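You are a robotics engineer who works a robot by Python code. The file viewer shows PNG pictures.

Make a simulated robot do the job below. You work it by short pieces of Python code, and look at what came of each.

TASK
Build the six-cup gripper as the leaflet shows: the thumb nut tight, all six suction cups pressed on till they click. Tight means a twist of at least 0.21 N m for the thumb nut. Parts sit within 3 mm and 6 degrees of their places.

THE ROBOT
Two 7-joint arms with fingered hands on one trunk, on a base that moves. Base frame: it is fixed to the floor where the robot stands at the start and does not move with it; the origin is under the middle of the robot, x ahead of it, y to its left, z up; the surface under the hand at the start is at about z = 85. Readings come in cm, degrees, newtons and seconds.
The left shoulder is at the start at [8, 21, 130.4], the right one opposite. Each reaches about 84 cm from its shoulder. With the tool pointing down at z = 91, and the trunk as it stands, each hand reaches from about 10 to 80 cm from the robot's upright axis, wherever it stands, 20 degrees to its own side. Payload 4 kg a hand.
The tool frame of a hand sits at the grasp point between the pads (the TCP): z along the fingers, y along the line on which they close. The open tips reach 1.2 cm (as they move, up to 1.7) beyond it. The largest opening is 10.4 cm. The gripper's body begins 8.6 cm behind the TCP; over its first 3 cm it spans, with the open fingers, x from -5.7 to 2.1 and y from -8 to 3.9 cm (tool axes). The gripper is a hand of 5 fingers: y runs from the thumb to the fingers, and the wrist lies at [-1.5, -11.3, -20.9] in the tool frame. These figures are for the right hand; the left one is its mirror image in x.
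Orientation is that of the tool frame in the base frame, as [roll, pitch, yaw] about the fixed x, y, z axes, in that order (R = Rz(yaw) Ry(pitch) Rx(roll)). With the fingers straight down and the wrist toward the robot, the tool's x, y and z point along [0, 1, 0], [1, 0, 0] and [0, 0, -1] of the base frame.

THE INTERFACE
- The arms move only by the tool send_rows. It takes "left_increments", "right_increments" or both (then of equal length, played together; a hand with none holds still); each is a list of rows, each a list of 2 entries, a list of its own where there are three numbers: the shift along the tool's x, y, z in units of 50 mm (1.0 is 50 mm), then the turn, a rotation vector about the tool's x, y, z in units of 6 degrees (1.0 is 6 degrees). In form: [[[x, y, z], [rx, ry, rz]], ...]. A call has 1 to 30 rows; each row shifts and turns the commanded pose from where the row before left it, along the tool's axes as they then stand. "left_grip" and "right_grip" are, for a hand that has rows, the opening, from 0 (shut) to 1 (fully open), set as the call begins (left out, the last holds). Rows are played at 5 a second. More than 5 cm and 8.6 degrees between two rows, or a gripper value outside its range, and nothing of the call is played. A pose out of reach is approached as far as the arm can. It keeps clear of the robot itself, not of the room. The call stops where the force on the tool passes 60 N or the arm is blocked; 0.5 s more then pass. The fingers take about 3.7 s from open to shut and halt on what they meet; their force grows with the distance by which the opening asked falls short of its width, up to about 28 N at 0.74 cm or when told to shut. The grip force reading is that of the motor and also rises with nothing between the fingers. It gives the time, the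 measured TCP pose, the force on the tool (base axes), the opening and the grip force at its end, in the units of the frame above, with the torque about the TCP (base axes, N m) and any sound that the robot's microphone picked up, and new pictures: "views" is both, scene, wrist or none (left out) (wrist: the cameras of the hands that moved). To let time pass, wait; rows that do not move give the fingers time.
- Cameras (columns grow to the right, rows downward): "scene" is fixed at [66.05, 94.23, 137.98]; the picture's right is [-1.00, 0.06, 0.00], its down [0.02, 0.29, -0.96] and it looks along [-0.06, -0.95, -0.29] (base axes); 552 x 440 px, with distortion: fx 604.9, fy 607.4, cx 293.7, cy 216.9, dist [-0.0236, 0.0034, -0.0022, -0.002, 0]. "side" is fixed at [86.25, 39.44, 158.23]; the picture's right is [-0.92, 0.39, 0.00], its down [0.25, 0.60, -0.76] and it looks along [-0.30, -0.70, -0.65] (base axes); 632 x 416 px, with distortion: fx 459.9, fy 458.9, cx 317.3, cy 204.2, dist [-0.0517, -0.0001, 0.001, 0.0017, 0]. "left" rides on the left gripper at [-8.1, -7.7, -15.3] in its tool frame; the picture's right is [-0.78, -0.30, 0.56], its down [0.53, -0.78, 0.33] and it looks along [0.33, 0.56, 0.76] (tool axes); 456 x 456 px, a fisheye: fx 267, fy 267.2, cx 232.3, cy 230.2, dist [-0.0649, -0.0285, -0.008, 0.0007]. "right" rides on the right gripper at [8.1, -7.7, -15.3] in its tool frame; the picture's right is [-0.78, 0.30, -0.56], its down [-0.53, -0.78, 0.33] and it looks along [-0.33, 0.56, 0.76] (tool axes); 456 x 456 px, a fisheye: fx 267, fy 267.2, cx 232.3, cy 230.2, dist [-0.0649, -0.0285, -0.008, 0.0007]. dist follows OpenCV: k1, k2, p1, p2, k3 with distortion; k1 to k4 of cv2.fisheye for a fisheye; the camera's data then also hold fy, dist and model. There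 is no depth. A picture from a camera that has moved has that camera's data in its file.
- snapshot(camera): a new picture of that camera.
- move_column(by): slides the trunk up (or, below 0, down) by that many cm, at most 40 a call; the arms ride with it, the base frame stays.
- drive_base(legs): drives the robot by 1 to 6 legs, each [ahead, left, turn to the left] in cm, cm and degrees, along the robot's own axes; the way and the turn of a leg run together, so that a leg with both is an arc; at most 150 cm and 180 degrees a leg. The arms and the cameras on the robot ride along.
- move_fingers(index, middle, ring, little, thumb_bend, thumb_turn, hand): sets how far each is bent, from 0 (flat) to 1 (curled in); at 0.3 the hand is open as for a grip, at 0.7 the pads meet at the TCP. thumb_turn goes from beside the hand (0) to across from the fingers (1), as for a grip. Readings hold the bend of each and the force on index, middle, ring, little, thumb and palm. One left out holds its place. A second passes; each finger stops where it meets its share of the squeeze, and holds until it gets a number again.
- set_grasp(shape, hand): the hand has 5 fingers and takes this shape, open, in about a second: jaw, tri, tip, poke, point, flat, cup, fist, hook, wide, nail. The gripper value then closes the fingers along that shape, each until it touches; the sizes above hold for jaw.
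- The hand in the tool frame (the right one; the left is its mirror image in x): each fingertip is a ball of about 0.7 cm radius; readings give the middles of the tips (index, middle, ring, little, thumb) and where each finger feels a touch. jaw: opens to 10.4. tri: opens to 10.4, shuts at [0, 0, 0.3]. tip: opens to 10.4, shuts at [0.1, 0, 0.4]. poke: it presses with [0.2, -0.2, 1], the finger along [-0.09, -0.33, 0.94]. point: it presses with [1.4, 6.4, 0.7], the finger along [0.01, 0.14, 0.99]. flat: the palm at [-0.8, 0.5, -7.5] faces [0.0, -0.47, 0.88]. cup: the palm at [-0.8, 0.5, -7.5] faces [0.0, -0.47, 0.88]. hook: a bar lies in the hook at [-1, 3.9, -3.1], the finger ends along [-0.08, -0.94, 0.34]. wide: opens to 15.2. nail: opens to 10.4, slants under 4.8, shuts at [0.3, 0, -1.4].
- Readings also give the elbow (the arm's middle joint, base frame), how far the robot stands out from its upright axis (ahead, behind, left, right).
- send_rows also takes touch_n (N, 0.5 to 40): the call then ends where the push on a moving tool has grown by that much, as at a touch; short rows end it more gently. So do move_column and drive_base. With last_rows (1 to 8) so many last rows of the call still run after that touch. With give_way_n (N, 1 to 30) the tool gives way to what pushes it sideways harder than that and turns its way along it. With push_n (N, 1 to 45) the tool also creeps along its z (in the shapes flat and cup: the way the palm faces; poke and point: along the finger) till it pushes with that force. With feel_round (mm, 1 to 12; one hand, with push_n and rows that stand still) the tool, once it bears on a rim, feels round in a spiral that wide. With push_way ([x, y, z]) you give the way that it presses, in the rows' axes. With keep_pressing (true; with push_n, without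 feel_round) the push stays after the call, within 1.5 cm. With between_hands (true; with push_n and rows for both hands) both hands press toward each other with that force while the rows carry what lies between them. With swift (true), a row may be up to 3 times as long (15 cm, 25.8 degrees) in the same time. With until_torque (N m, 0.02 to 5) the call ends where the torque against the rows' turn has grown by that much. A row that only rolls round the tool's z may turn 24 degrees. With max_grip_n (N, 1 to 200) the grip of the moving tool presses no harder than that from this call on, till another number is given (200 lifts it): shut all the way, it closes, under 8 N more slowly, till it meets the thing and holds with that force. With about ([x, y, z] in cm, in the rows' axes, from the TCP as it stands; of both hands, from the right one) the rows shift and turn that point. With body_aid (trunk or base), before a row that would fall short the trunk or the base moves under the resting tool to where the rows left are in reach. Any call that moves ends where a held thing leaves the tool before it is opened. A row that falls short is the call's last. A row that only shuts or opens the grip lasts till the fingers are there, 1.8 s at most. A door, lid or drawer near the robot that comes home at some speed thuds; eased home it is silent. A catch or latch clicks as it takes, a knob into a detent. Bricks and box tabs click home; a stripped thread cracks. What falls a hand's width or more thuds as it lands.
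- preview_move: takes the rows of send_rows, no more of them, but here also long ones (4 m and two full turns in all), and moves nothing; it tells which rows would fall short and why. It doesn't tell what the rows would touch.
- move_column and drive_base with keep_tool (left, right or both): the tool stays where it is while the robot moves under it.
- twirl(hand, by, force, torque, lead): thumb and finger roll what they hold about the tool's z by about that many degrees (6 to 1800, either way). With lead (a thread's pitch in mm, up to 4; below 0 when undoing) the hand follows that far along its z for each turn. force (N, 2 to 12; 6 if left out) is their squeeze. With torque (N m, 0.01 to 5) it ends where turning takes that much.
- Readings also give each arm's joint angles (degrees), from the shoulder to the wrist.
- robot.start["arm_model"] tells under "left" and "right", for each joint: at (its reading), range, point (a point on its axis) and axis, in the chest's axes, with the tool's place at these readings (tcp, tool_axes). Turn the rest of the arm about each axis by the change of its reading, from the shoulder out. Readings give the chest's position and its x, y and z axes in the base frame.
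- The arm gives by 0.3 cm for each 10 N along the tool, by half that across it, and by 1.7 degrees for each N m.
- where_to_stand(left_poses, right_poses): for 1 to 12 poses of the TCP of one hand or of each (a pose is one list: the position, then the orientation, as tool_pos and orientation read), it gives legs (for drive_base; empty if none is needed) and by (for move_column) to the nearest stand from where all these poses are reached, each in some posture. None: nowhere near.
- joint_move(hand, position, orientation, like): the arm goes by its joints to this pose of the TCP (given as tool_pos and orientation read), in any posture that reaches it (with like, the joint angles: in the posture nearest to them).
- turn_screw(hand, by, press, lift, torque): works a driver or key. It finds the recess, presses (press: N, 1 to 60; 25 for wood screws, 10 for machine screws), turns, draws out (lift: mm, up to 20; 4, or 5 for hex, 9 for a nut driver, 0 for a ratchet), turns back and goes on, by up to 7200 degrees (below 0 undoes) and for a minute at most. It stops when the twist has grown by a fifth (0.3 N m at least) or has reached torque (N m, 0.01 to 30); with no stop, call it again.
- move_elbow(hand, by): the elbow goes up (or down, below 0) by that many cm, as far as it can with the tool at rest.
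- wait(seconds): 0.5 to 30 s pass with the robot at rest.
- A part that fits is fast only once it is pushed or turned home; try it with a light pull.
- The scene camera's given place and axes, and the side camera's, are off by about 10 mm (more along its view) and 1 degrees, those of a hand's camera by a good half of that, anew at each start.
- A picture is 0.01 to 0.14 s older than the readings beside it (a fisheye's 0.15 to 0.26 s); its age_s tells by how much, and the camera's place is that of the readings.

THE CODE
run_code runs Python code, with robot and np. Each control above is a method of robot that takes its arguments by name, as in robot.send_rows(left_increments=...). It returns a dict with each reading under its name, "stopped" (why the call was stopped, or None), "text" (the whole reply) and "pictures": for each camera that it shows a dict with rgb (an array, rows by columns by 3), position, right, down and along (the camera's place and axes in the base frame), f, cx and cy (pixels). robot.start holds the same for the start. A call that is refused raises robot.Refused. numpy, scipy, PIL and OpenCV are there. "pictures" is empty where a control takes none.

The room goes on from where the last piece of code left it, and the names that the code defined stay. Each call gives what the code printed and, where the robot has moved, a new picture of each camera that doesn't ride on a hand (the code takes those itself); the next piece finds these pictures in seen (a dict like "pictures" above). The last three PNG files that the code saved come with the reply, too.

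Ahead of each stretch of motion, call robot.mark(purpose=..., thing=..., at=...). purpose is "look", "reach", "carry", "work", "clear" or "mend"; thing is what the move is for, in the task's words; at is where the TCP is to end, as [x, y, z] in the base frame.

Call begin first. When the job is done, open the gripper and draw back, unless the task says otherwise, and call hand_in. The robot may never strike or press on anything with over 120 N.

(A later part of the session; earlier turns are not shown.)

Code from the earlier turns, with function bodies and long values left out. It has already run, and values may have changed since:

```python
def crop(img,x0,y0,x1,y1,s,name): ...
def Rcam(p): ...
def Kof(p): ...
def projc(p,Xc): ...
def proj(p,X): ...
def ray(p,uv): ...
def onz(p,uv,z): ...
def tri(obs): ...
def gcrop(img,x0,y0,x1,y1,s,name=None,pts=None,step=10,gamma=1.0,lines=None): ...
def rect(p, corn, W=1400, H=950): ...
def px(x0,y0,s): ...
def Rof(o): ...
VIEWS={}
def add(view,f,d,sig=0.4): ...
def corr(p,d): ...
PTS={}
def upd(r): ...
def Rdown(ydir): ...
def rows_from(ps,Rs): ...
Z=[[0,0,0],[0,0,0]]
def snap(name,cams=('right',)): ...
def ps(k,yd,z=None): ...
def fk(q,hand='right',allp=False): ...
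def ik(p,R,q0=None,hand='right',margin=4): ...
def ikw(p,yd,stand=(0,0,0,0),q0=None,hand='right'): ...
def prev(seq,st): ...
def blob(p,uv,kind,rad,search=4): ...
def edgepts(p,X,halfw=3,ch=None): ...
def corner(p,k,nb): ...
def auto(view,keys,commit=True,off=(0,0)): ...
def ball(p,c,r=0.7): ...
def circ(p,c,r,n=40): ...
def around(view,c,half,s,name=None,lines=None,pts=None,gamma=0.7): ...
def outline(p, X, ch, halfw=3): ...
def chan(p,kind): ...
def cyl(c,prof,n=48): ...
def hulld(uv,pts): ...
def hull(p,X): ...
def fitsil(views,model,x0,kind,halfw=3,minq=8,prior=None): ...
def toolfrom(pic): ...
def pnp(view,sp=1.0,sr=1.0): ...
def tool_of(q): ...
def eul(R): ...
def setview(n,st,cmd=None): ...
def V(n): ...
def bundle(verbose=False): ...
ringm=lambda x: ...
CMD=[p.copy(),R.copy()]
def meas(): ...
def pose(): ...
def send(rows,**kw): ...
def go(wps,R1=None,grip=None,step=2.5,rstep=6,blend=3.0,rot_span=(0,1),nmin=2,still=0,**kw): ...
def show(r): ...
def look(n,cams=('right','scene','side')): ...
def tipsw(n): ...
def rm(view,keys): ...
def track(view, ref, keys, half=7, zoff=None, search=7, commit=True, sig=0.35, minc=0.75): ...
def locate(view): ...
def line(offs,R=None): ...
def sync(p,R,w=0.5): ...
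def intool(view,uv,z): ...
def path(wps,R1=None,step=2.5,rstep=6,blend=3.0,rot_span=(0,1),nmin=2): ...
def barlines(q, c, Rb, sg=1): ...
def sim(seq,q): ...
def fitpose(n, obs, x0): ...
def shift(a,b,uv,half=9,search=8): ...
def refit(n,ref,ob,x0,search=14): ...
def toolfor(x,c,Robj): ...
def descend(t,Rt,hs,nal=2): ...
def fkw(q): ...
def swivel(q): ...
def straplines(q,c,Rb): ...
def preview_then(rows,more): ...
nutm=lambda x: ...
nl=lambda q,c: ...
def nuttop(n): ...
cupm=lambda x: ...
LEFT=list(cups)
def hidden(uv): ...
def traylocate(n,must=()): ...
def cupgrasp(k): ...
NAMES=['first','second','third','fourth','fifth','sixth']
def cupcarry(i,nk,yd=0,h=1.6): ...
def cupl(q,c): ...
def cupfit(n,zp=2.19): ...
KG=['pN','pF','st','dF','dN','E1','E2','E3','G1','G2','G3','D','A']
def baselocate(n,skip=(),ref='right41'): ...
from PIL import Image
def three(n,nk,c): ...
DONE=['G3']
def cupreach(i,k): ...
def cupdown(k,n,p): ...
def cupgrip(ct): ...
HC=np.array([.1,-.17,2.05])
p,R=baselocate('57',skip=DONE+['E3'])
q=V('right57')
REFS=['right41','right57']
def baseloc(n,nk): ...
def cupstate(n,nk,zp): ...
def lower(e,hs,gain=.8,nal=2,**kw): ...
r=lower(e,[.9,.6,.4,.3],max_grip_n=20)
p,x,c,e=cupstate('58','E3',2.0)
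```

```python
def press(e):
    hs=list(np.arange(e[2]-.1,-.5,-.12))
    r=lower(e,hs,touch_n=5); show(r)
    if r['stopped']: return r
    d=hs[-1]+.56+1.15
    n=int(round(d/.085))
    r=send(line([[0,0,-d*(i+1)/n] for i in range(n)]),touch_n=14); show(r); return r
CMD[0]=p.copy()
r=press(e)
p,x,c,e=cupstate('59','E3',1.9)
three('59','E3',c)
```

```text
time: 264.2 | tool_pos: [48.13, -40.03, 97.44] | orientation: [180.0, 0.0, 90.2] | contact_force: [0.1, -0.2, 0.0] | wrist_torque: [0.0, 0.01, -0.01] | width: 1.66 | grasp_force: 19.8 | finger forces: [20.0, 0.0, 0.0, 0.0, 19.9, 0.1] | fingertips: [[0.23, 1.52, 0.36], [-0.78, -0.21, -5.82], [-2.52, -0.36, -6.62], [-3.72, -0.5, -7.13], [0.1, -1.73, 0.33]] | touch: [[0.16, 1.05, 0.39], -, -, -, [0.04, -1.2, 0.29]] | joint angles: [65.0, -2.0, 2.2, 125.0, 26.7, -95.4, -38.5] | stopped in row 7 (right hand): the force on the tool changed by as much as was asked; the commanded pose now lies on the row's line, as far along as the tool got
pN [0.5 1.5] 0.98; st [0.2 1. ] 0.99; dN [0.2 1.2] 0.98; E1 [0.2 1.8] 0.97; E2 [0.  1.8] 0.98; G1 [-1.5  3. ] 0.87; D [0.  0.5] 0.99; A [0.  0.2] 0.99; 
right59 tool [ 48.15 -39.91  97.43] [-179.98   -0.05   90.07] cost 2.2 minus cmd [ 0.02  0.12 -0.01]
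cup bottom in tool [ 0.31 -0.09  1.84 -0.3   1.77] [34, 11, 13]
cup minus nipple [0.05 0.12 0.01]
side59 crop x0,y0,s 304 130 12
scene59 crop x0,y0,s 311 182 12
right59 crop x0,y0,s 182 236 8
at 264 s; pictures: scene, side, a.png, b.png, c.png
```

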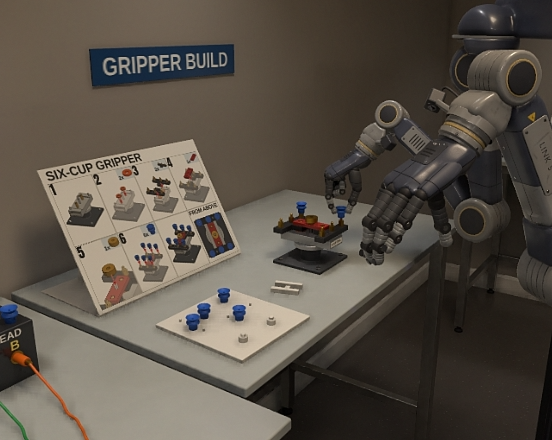

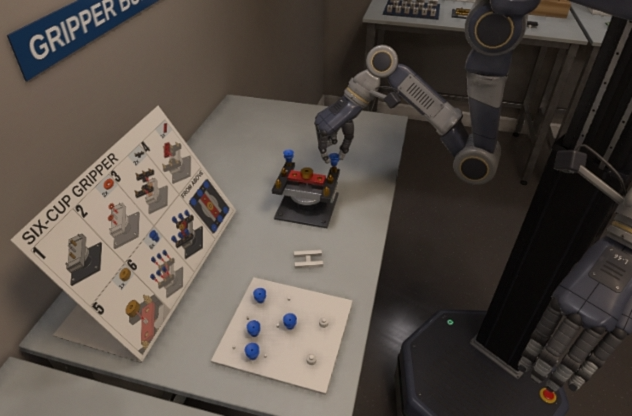

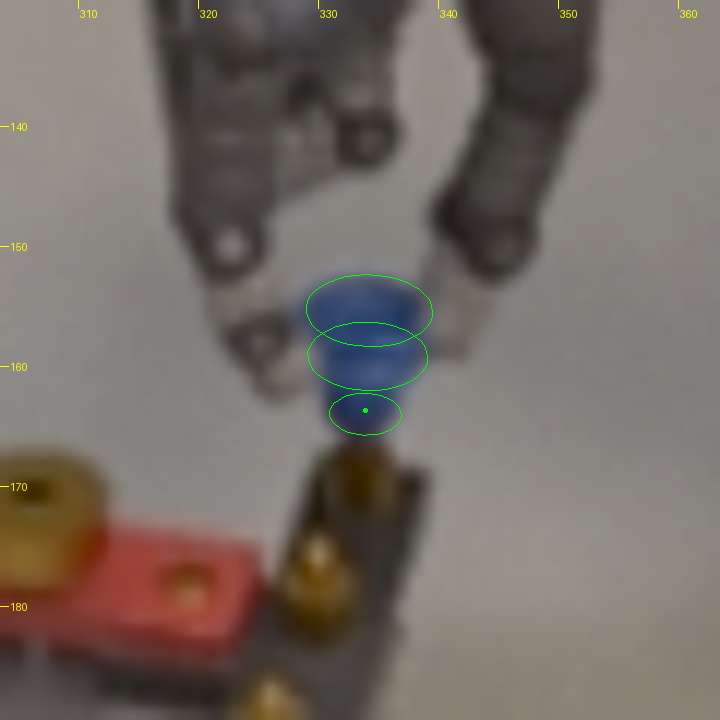

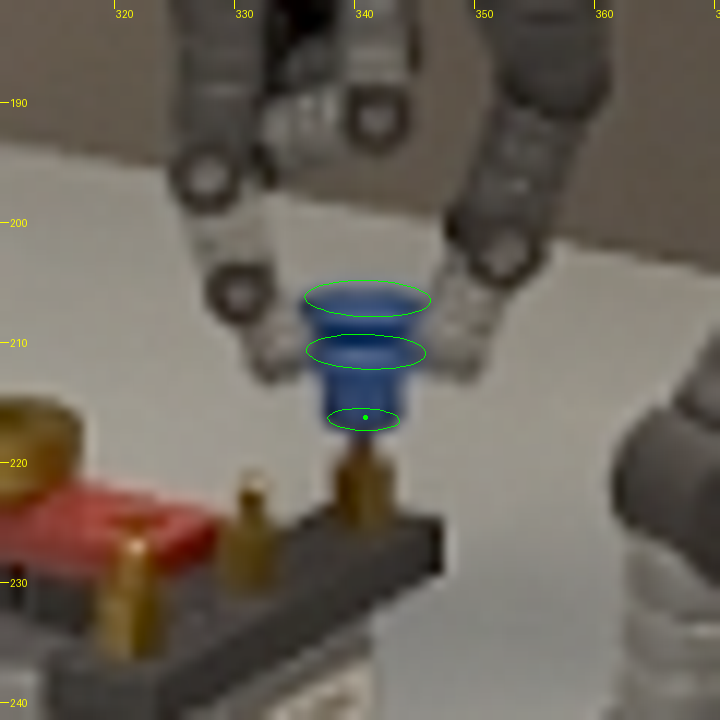

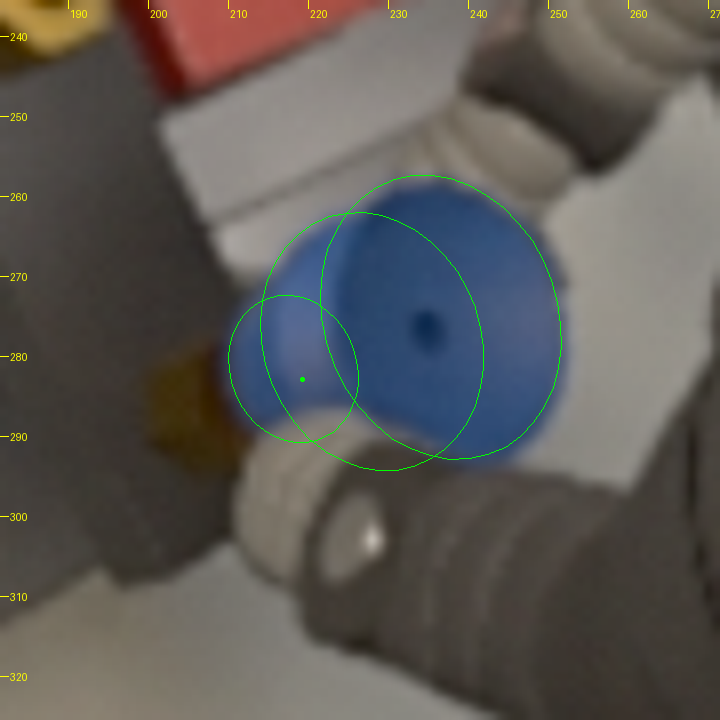

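```python
def press(e,gain=.8,pre=()):
    hs=list(pre)+list(np.arange(e[2]-.08,-.52,-.1))
    r=lower(e,hs,gain=gain,touch_n=5); show(r)
    if r['stopped']: return r
    d=hs[-1]+.56+1.15
    n=int(round(d/.085))
    r=send(line([[0,0,-d*(i+1)/n] for i in range(n)]),touch_n=14); show(r); return r
CMD[:]=[p.copy(),Rdown(0)]
r=press(e,1.0,pre=[.03,.02])
p,x,c,e=cupstate('60','E3',1.85)
three('60','E3',c)
```

```text
time: 266.2 | tool_pos: [48.05, -40.0, 97.61] | orientation: [179.8, 0.1, 89.9] | contact_force: [0.3, -0.6, 1.7] | wrist_torque: [0.01, 0.01, -0.01] | width: 1.66 | grasp_force: 20.1 | finger forces: [19.4, 0.1, 0.1, 0.0, 19.5, 0.0] | fingertips: [[0.23, 1.52, 0.36], [-0.78, -0.21, -5.82], [-2.52, -0.36, -6.62], [-3.72, -0.5, -7.13], [0.1, -1.73, 0.33]] | touch: [[0.21, 1.09, 0.43], -, -, -, [0.08, -1.17, 0.35]] | joint angles: [65.0, -2.1, 2.4, 125.1, 26.8, -95.3, -38.7] | stopped in row 7 (right hand): the force on the tool changed by as much as was asked; the commanded pose now lies on the row's line, as far along as the tool got
pN [-0.2  0. ] 0.96; st [-0.2 -0.2] 0.99; dN [-0.5 -0.2] 0.99; E1 [-0.8  0.2] 0.99; E2 [-1.  0.] 0.97; G1 [-1.8  2. ] 0.86; D [ 0.  -0.2] 0.99; A [ 0.2 -0.2] 0.99; 
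right60 tool [ 48.05 -40.03  97.48] [179.87   0.14  89.91] cost 2.6 minus cmd [ 0.   -0.03 -0.13]
cup bottom in tool [ 0.21 -0.14  1.8  -0.05  1.23] [32, 11, 13]
cup minus nipple [-0.09 -0.11  0.1 ]
side60 crop x0,y0,s 304 130 12
scene60 crop x0,y0,s 311 182 12
right60 crop x0,y0,s 180 234 8
at 266 s; pictures: scene, side, a.png, b.png, c.png
```

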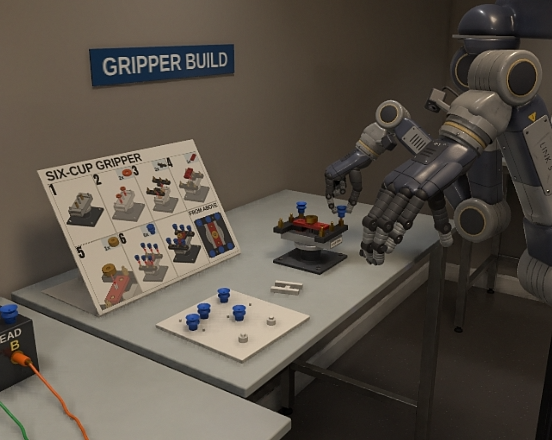

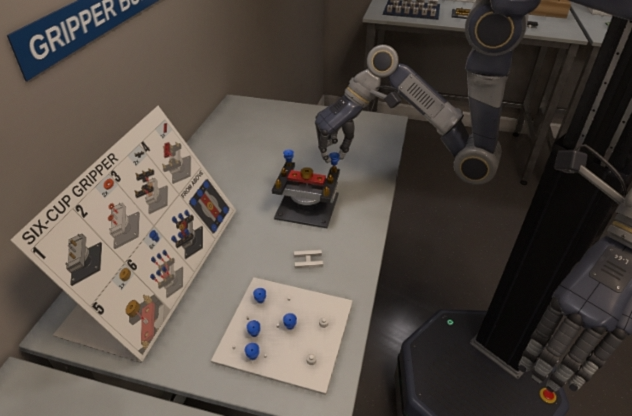

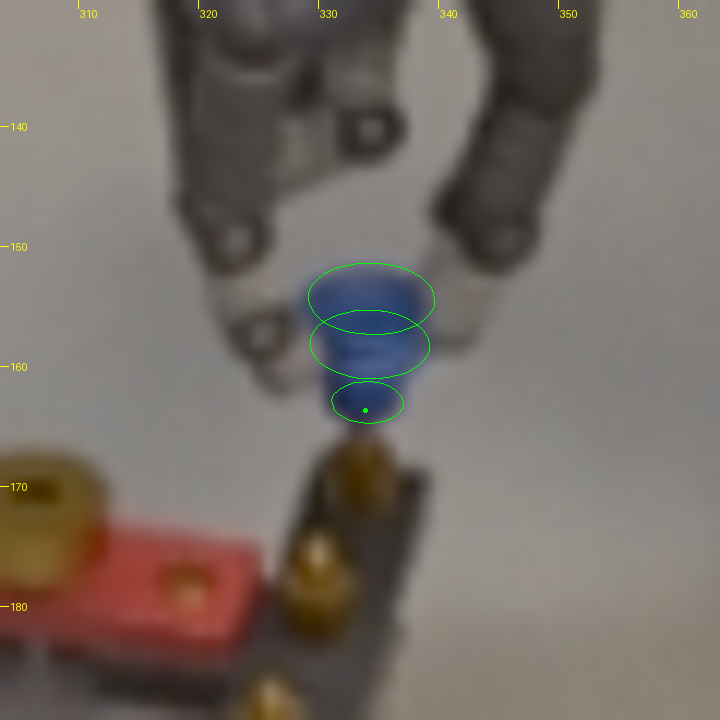

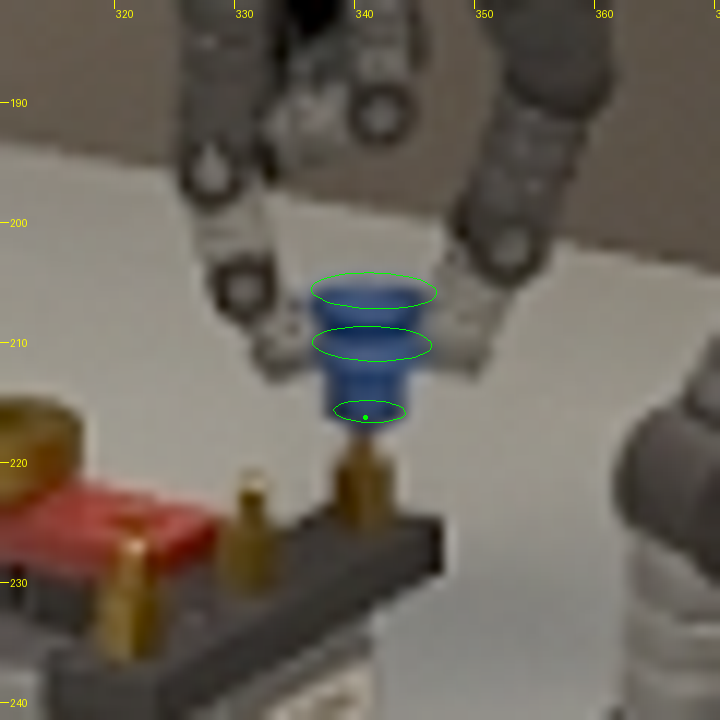

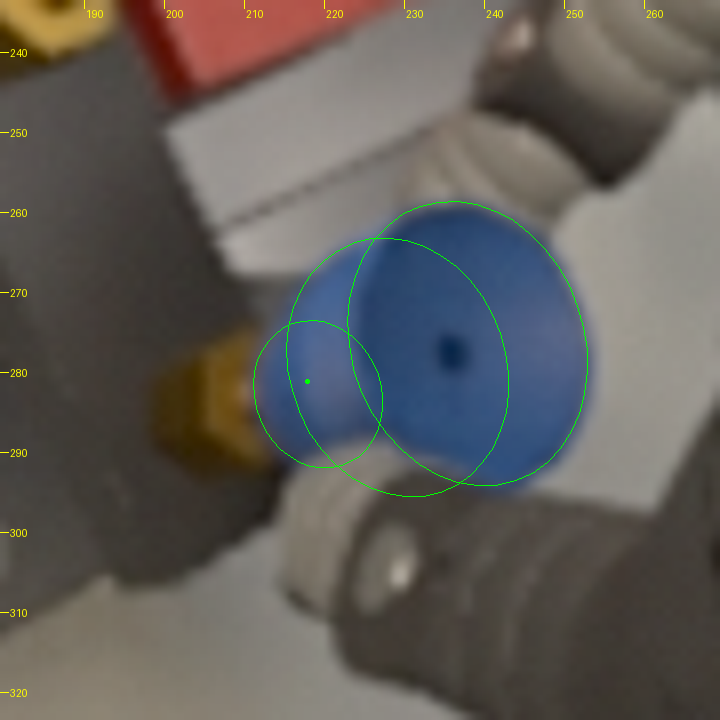

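```python
def atheight(n,c,nk):
    q=V('right'+n); return onz(q,proj(q,c),PTS[nk][2])[0]-PTS[nk]
e2=atheight('60',c,'E3'); print(e2)
CMD[:]=[p.copy(),Rdown(0)]
r=send(line([-e2*(i+1)/5 for i in range(5)])+[Z]*3,push_n=2.5); show(r)
p,x,c,e=cupstate('61','E3',1.85); print(atheight('61',c,'E3'))
three('61','E3',c)
```

```text
[-0.04766449 -0.15406016  0.        ]
time: 267.9 | tool_pos: [47.89, -39.83, 97.64] | orientation: [179.8, 0.1, 89.9] | contact_force: [0.4, -0.5, 3.1] | mean force: [0.01, -1.3, 2.41] | wrist_torque: [0.0, 0.02, 0.0] | width: 1.66 | grasp_force: 20.2 | finger forces: [19.5, 0.1, 0.0, 0.1, 19.6, 0.0] | fingertips: [[0.23, 1.52, 0.36], [-0.78, -0.21, -5.82], [-2.52, -0.36, -6.62], [-3.72, -0.5, -7.13], [0.1, -1.73, 0.33]] | touch: [[0.21, 1.12, 0.42], -, -, -, [0.06, -1.18, 0.38]] | joint angles: [64.9, -2.4, 2.3, 125.4, 26.7, -95.1, -38.6]
pN [-0.5 -0.2] 0.97; st [ 0.  -0.2] 0.99; dN [-0.8 -0.5] 0.98; E1 [-0.8  0. ] 0.98; E2 [-1.  0.] 0.95; G1 [-1.8  1.5] 0.84; D [ 0.  -0.8] 1.0; A [ 0.  -0.5] 0.99; 
right61 tool [ 47.97 -39.87  97.51] [179.89   0.15  89.9 ] cost 3.1 minus cmd [ 0.08 -0.04 -0.13]
cup bottom in tool [ 0.15 -0.1   1.83 -0.37  0.38] [32, 11, 12]
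cup minus nipple [-0.13  0.    0.09]
[-0.09117747 -0.04423552  0.        ]
side61 crop x0,y0,s 304 130 12
scene61 crop x0,y0,s 311 182 12
right61 crop x0,y0,s 182 234 8
at 268 s; pictures: scene, side, a.png, b.png, c.png
```

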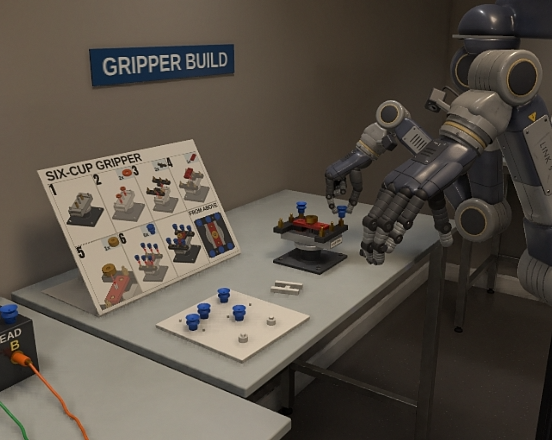

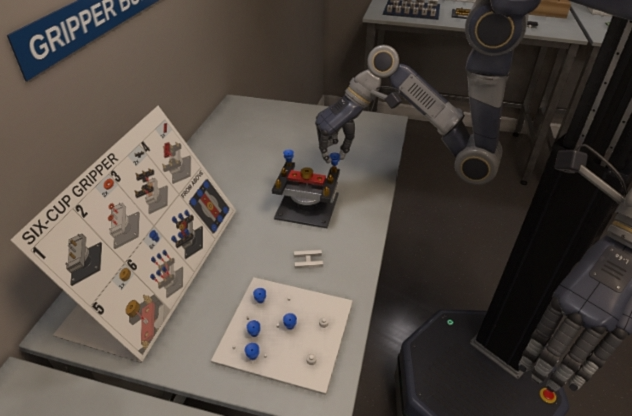

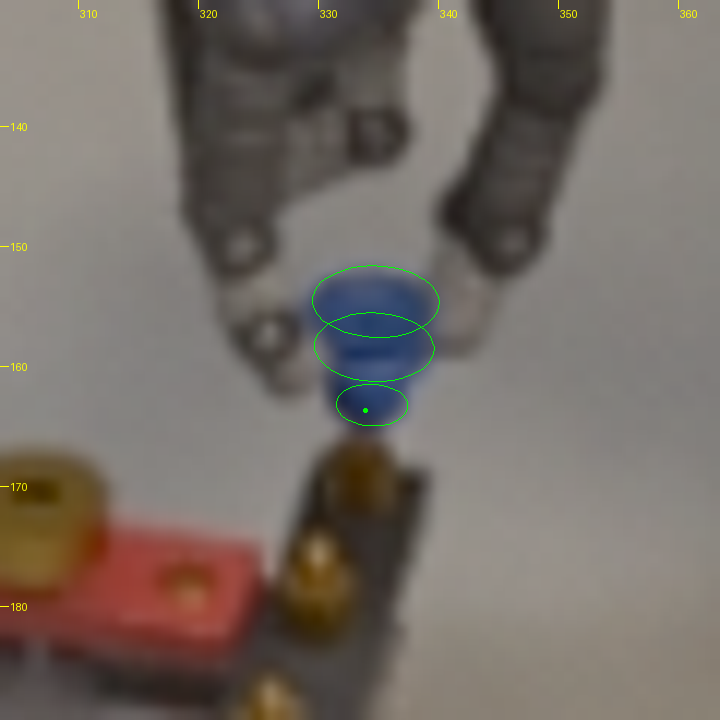

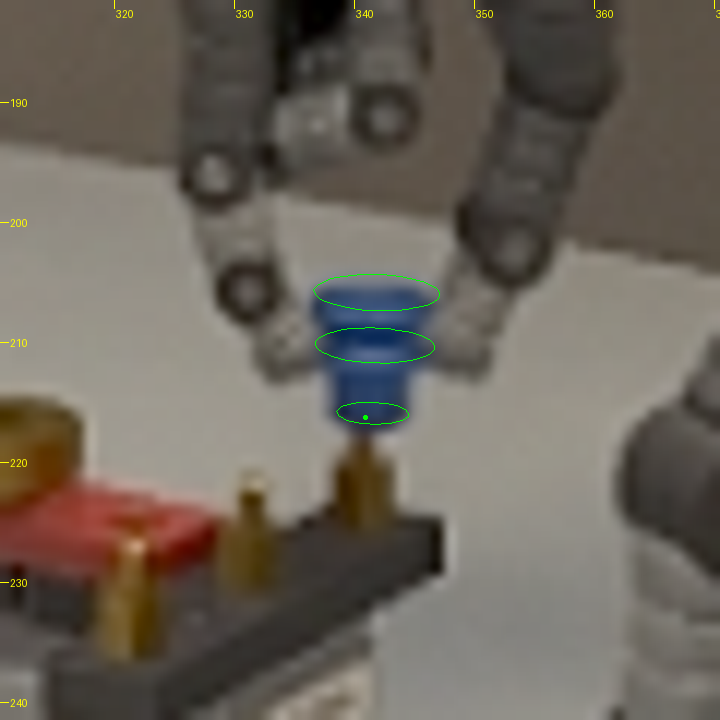

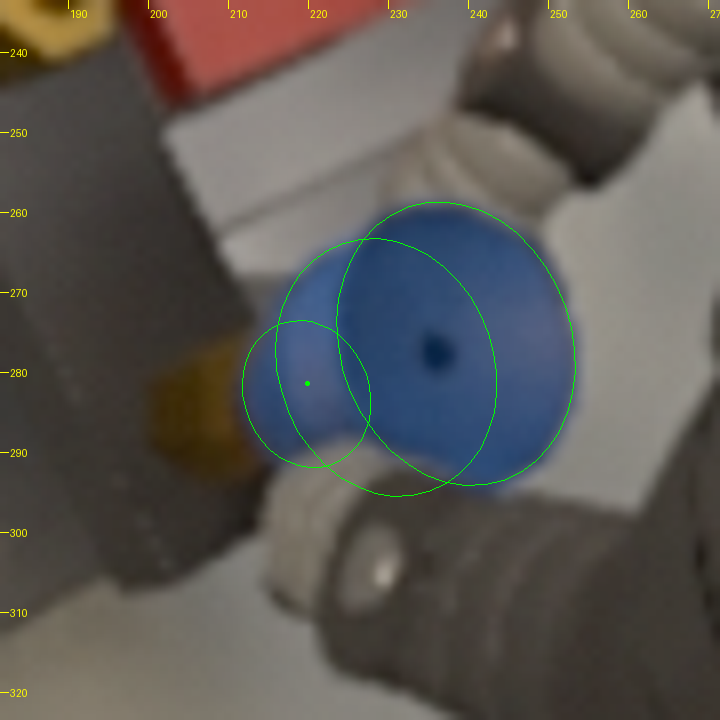

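```python
CMD[:]=[p.copy(),Rdown(0)]
e2=np.array([-.15,-.0,0])
r=send(line([-e2*(i+1)/4 for i in range(4)])+[Z]*3,push_n=2.0); show(r)
p,x,c,e=cupstate('62','E3',1.85); print(atheight('62',c,'E3'))
three('62','E3',c)
```

```text
time: 269.8 | tool_pos: [48.03, -39.78, 97.53] | orientation: [179.9, 0.1, 89.9] | contact_force: [-1.8, -0.8, 2.6] | mean force: [-1.19, -1.05, 1.76] | wrist_torque: [0.06, 0.07, -0.01] | width: 1.68 | grasp_force: 20.0 | finger forces: [18.5, 0.1, 0.0, 0.1, 19.7, 0.0] | fingertips: [[0.23, 1.52, 0.36], [-0.78, -0.21, -5.82], [-2.52, -0.36, -6.62], [-3.72, -0.5, -7.13], [0.36, -1.62, 0.3]] | touch: [[0.2, 1.1, 0.4], -, -, -, [0.16, -1.3, 0.26]] | joint angles: [64.6, -2.4, 2.1, 125.1, 26.4, -94.8, -38.3]
pN [0.  0.5] 0.97; st [0.2 0.5] 0.99; dN [-0.2  0.5] 0.99; E1 [-0.5  0.8] 0.98; E2 [-0.5  1. ] 0.96; G1 [-1.8  2.2] 0.84; D [0. 0.] 1.0; A [ 0.  -0.2] 0.99; 
right62 tool [ 48.15 -39.8   97.39] [179.98   0.13  89.87] cost 2.1 minus cmd [ 0.12 -0.02 -0.14]
cup bottom in tool [ 0.25 -0.14  1.84  0.23 -0.59] [33, 12, 13]
cup minus nipple [ 0.01  0.16 -0.03]
[-0.00942576  0.17887856  0.        ]
side62 crop x0,y0,s 304 130 12
scene62 crop x0,y0,s 311 182 12
right62 crop x0,y0,s 183 236 8
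at 270 s; pictures: scene, side, a.png, b.png, c.png
```

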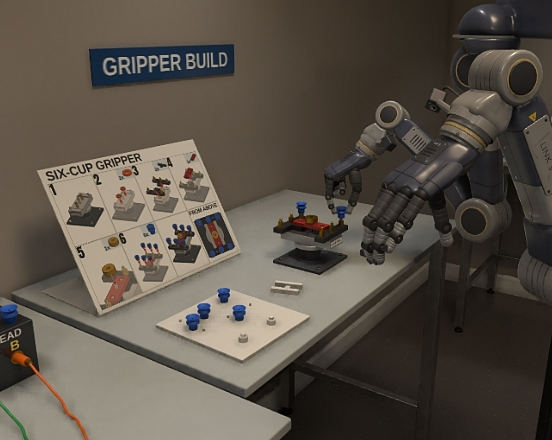

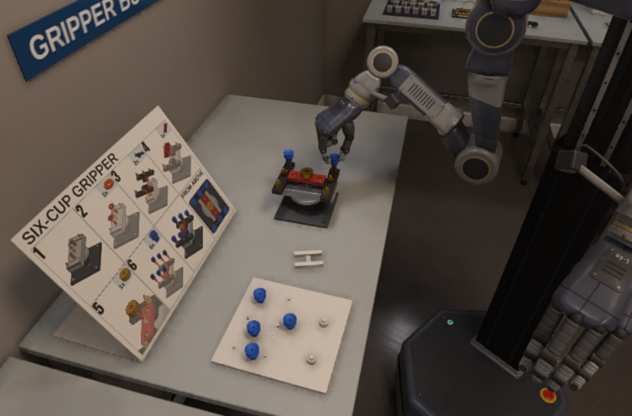

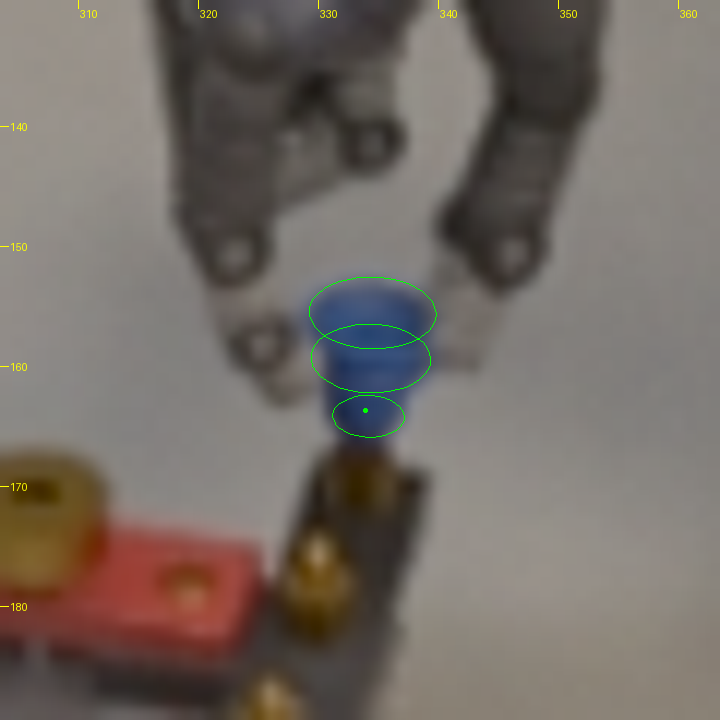

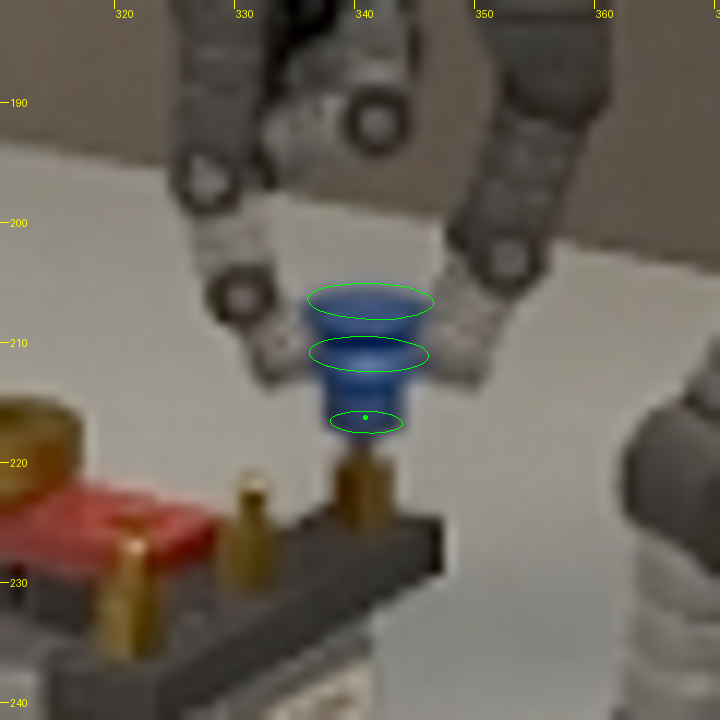

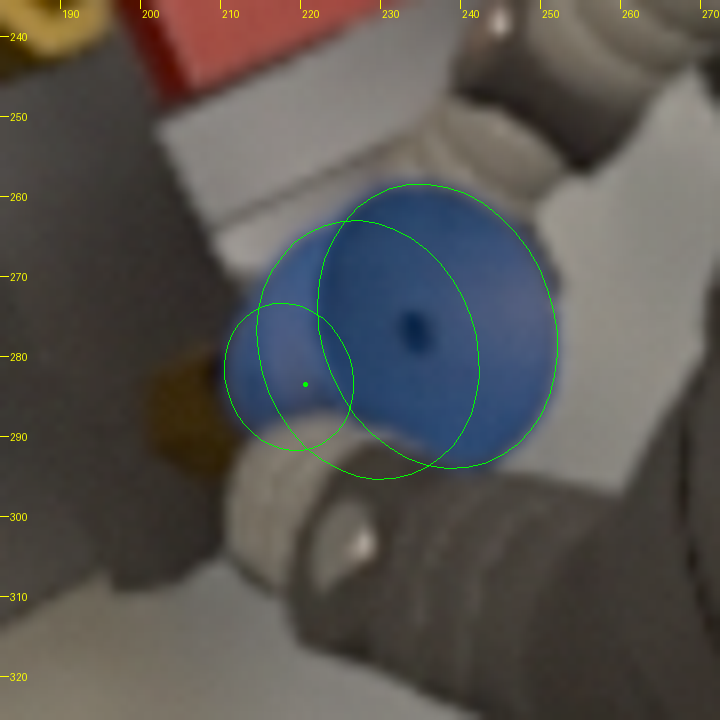

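```python
CMD[:]=[p.copy(),Rdown(0)]
e2=np.array([.03,.22,0])
r=send(line([-e2*(i+1)/6 for i in range(6)])+[Z]*3,push_n=3.0); show(r)
p,x,c,e=cupstate('63','E3',1.85); print(atheight('63',c,'E3'))
three('63','E3',c)
```

```text
time: 271.9 | tool_pos: [48.14, -40.1, 96.97] | orientation: [179.8, 0.1, 90.0] | contact_force: [-0.3, 1.6, 0.6] | mean force: [0.17, 1.1, 1.05] | wrist_torque: [0.0, 0.0, 0.0] | width: 1.68 | grasp_force: 19.2 | finger forces: [19.1, 0.0, 0.0, 0.0, 19.5, 0.1] | fingertips: [[0.23, 1.52, 0.36], [-0.78, -0.21, -5.82], [-2.52, -0.36, -6.62], [-3.72, -0.5, -7.13], [0.18, -1.66, 0.29]] | touch: [[0.2, 1.17, 0.41], -, -, -, [0.28, -1.3, 0.31]] | joint angles: [64.8, -3.0, 2.4, 124.2, 26.8, -93.6, -39.4]
pN [ 1.  -0.5] 0.97; st [ 1.2 -0.5] 0.98; dN [ 0.5 -0.5] 0.99; E1 [0.5 0. ] 0.97; E2 [0.5 0. ] 0.96; G1 [-1.5  2.2] 0.77; D [ 0.2 -0.5] 0.99; A [ 0.2 -0.5] 0.99; 
right63 tool [ 48.15 -39.99  96.76] [179.91   0.02  89.92] cost 3.4 minus cmd [ 0.01  0.11 -0.21]
cup bottom in tool [ 0.33 -0.14  1.82 -0.05  2.93] [33, 11, 13]
cup minus nipple [ 0.    0.06 -0.64]
[-0.28820734  0.36074095  0.        ]
side63 crop x0,y0,s 304 130 12
scene63 crop x0,y0,s 311 182 12
right63 crop x0,y0,s 186 233 8
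at 272 s; pictures: scene, side, a.png, b.png, c.png
```

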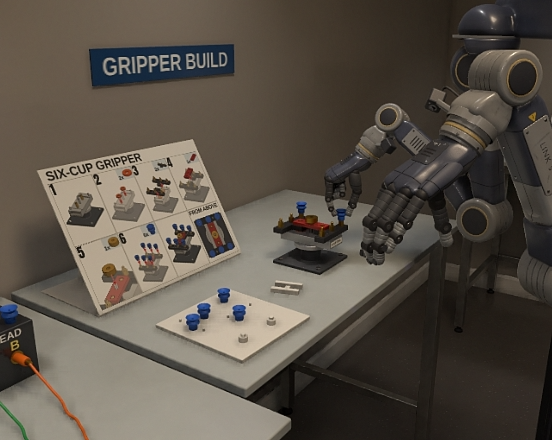

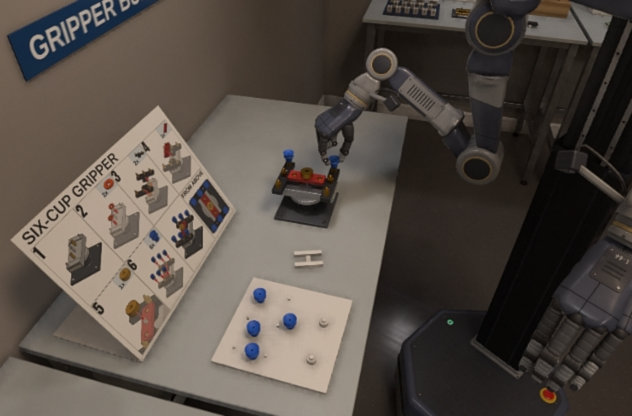

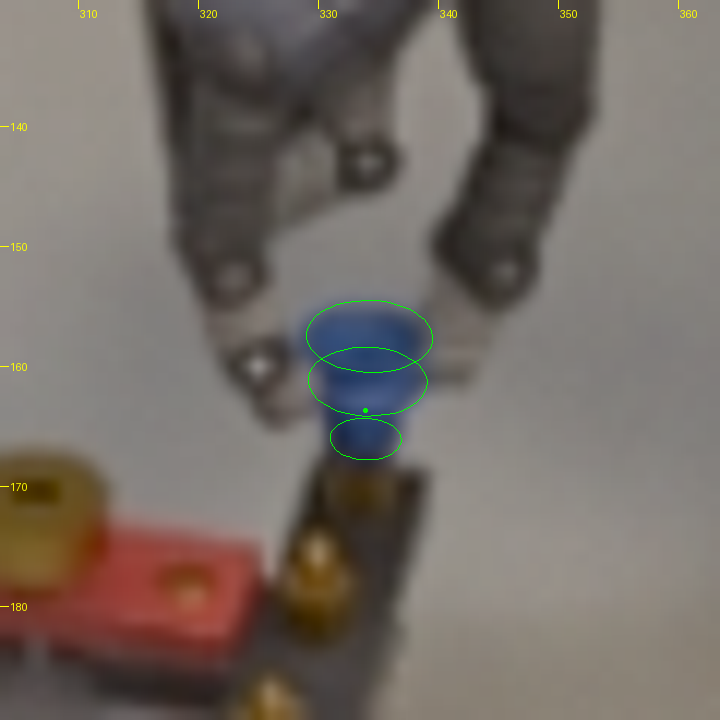

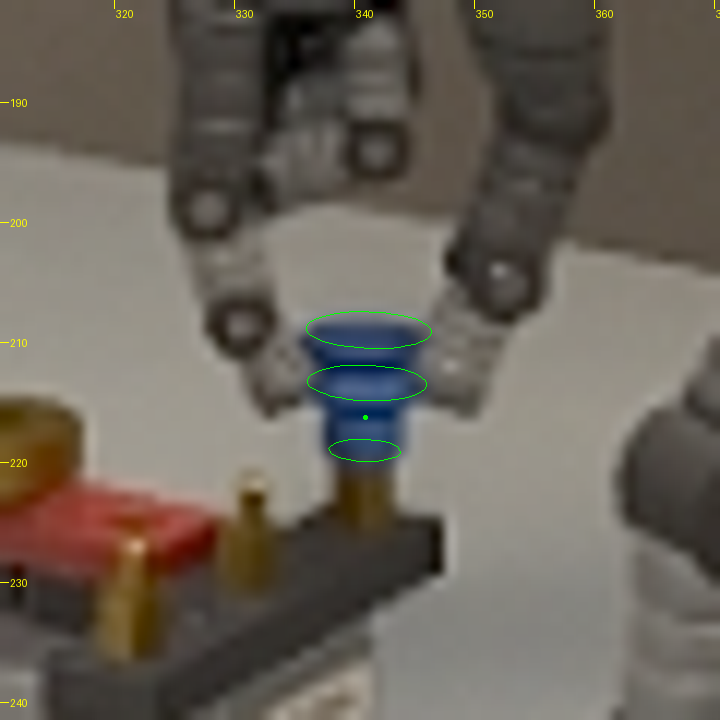

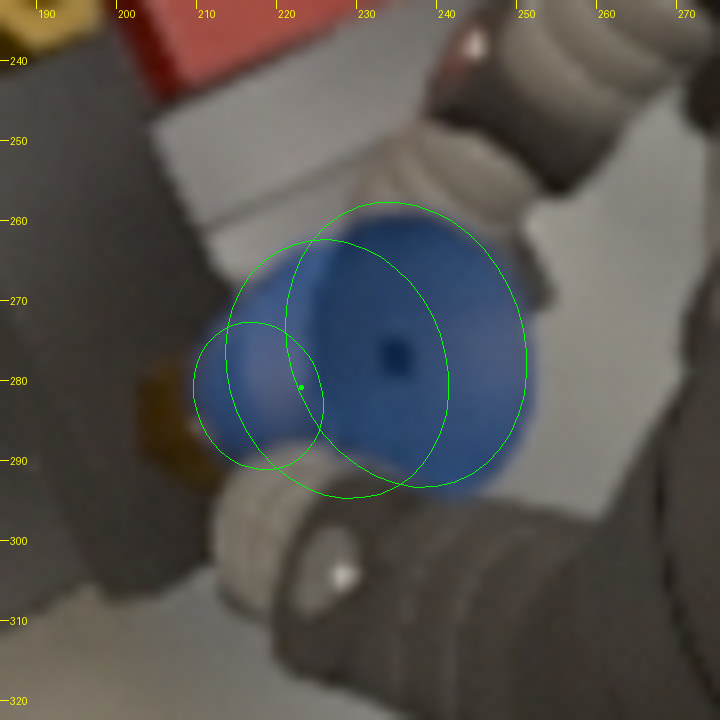

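```python
CMD[:]=[p.copy(),Rdown(0)]
def home(e,lat=(0,0),F=14):
    d=e[2]+.56+1.2; n=int(round(d/.085))
    r=send(line([[lat[0]*min(1,(i+1)/2),lat[1]*min(1,(i+1)/2),-d*(i+1)/n] for i in range(n)]),touch_n=F); show(r); return r
r=home(e,(0,.12))
p,x,c,e=cupstate('64','E3',1.82)
three('64','E3',c)
```

```text
time: 274.9 | tool_pos: [48.18, -39.8, 96.74] | orientation: [179.7, 0.1, 89.8] | contact_force: [-1.3, 1.8, 2.4] | wrist_torque: [0.02, -0.01, -0.02] | width: 1.73 | grasp_force: 19.8 | finger forces: [19.2, 0.0, 0.0, 0.1, 20.5, 0.0] | fingertips: [[0.24, 1.41, 0.42], [-0.78, -0.21, -5.82], [-2.52, -0.36, -6.62], [-3.72, -0.5, -7.13], [0.09, -1.8, 0.35]] | touch: [[0.08, 1.11, 0.48], -, -, -, [0.1, -1.31, 0.27]] | joint angles: [64.5, -3.5, 2.5, 124.1, 26.7, -92.8, -39.3] | heard: snap | stopped in row 13 (right hand): the force on the tool changed by as much as was asked; the commanded pose now lies on the row's line, as far along as the tool got
pN [ 0.5 -0.8] 0.93; st [ 1.  -0.8] 0.99; dN [ 0.  -1.2] 0.98; E1 [ 0.5 -0.8] 0.96; E2 [ 0.  -0.5] 0.89; G1 [-1.8  2.2] 0.72; D [ 0.5 -1.2] 0.99; A [ 0.8 -1. ] 1.0; 
right64 tool [ 48.2  -39.86  96.53] [179.79   0.17  89.86] cost 3.9 minus cmd [ 0.02 -0.06 -0.21]
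cup bottom in tool [ 0.23 -0.2   1.76 -0.24  0.27] [32, 10, 13]
cup minus nipple [ 0.    0.08 -0.82]
side64 crop x0,y0,s 304 130 12
scene64 crop x0,y0,s 311 182 12
right64 crop x0,y0,s 189 234 8
at 275 s; pictures: scene, side, a.png, b.png, c.png
```

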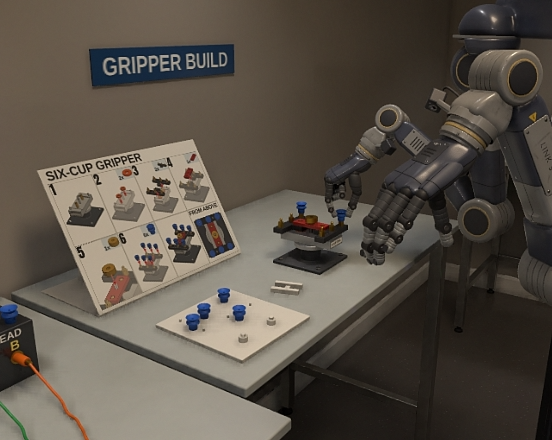

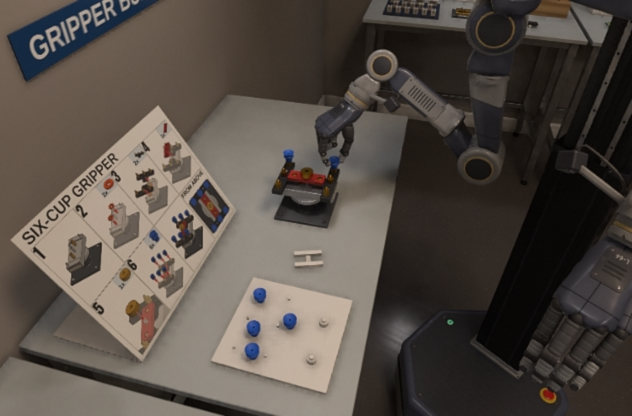

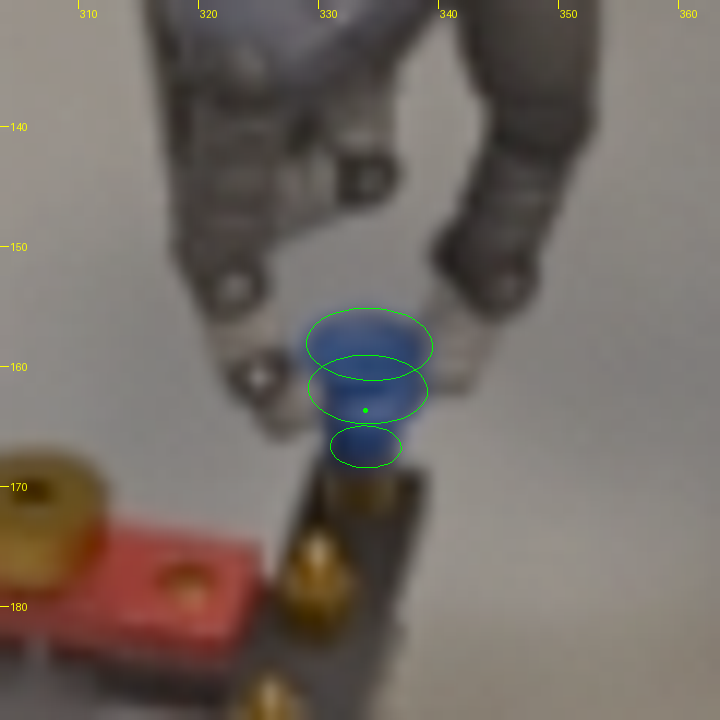

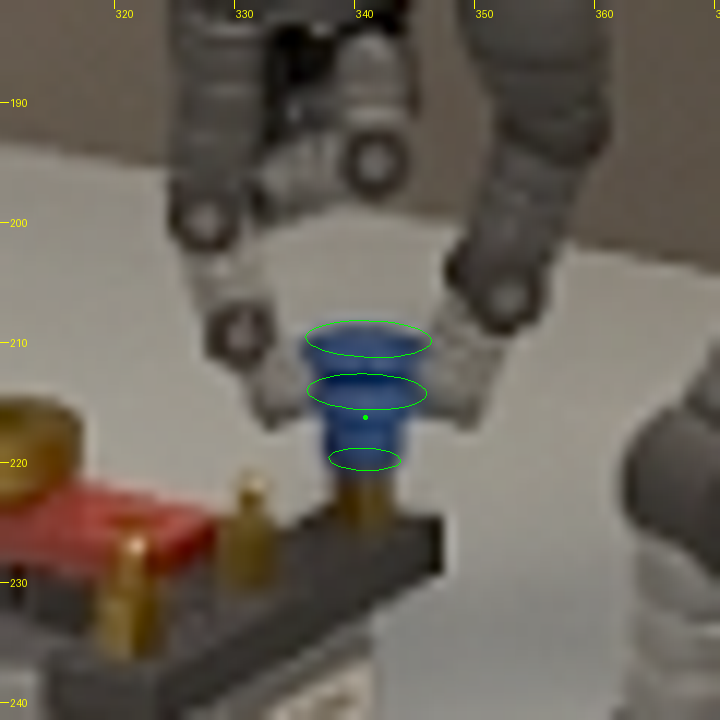

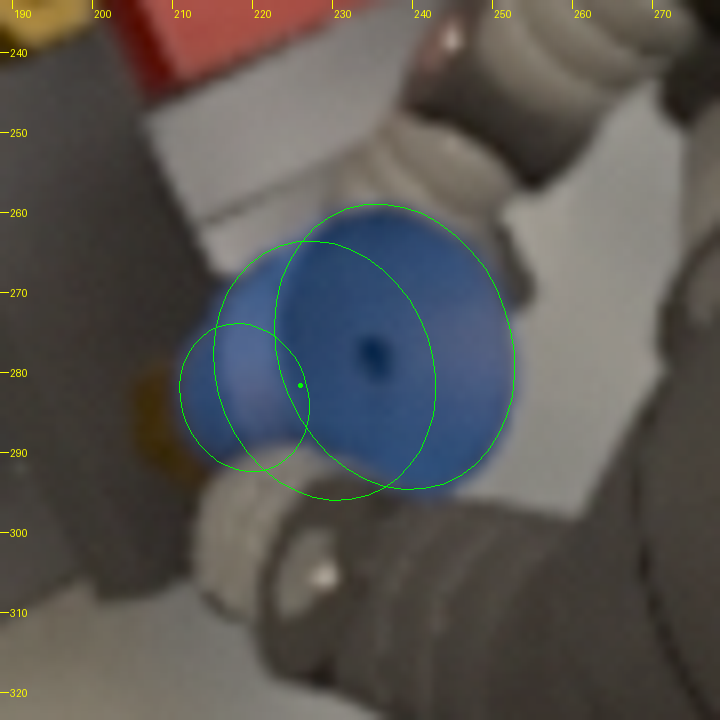

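```python
def pull(d=.26):
    r=send(line([[0,0,d*(i+1)/4] for i in range(4)])+[Z]*3); show(r); return r
r=pull(.25)
p,x,c,e=cupstate('65','E3',1.8)
```

```text
meas-cmd [ 0.    0.01 -0.22] [-0.1  0.  -0. ]
time: 276.4 | tool_pos: [48.18, -39.79, 96.77] | orientation: [179.7, 0.2, 89.8] | contact_force: [0.1, 0.4, -0.7] | mean force: [-0.25, 0.97, -0.62] | wrist_torque: [0.02, -0.01, 0.0] | width: 1.72 | grasp_force: 19.9 | finger forces: [19.2, 0.0, 0.0, 0.0, 19.6, 0.1] | fingertips: [[0.24, 1.41, 0.42], [-0.78, -0.21, -5.82], [-2.52, -0.36, -6.62], [-3.72, -0.5, -7.13], [0.09, -1.8, 0.35]] | touch: [[0.18, 1.11, 0.41], -, -, -, [0.13, -1.31, 0.32]] | joint angles: [64.4, -3.6, 2.5, 124.3, 26.5, -92.9, -39.2]
pN [ 0.5 -1. ] 0.93; st [ 0.8 -1. ] 0.98; dN [ 0. -1.] 0.99; E1 [ 0.  -0.5] 0.96; E2 [ 0.  -0.8] 0.91; G1 [-1.8  2. ] 0.73; D [ 0.2 -0.8] 0.99; A [ 0.2 -0.8] 1.0; 
right65 tool [ 48.18 -39.86  96.59] [179.79   0.2   89.8 ] cost 3.2 minus cmd [ 0.   -0.06 -0.4 ]
cup bottom in tool [ 0.24 -0.18  1.78 -0.25  0.56] [32, 11, 13]
cup minus nipple [-0.    0.1  -0.78]
at 276 s; pictures: scene, side
```

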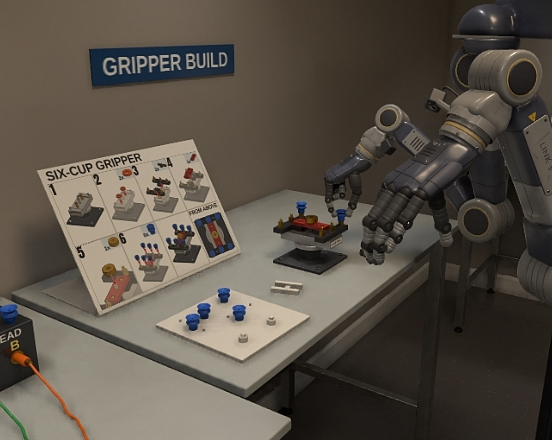

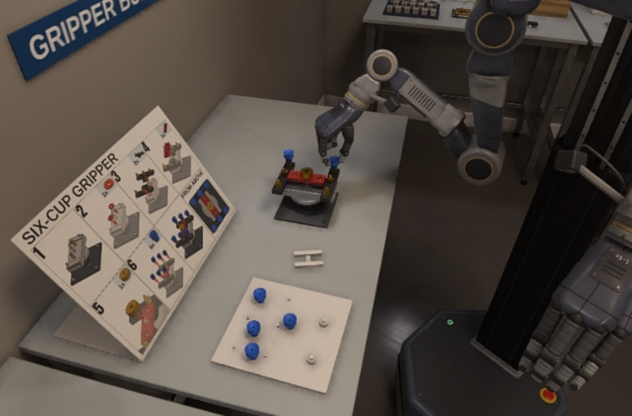

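```python
r=send(line([[0,0,.04],[0,0,.08]])+[Z]*3); show(r)
def letgo(i,nk,p):
    CMD[:]=[p+[0,0,.1],Rdown(0)]
    robot.mark(purpose='clear',thing=NAMES[i]+' suction cup',at=(p+[0,0,4]).round(1).tolist())
    r=send([Z],right_grip=.37); show(r); DONE.append(nk); return r
Fz=r['right_mean force'][2] if 'right_mean force' in r else None
print(Fz,[k for k in r if 'mean' in k])
if Fz is not None and Fz<-1.8 and 'pop' not in r['text']:
    r=letgo(1,'E3',p)
    if 'pop' not in r['text'] and r['right_width']>3:
        t=cupreach(2,'c3')
        look('66'); p,R=traylocate('66',must=['c3'])
        Image.fromarray(V('right66')['rgb']).resize((912,912),Image.LANCZOS).save('c.png')
```

```text
meas-cmd [-0.02  0.02 -0.29] [-0.1  0.  -0. ]
time: 277.5 | tool_pos: [48.16, -39.78, 96.78] | orientation: [179.7, 0.2, 89.8] | contact_force: [1.7, 0.5, -1.5] | mean force: [1.26, 0.3, -1.28] | wrist_torque: [-0.02, 0.0, 0.02] | width: 1.72 | grasp_force: 19.8 | finger forces: [20.0, 0.0, 0.1, 0.0, 18.2, 0.0] | fingertips: [[0.16, 1.5, 0.38], [-0.78, -0.21, -5.82], [-2.52, -0.36, -6.62], [-3.72, -0.5, -7.13], [0.02, -1.72, 0.25]] | touch: [[0.27, 1.08, 0.5], -, -, -, [0.09, -1.28, 0.32]] | joint angles: [64.5, -3.8, 2.5, 124.5, 26.6, -92.8, -39.3]
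-1.28 ['left_mean force', 'right_mean force']
at 278 s; pictures: scene, side
```

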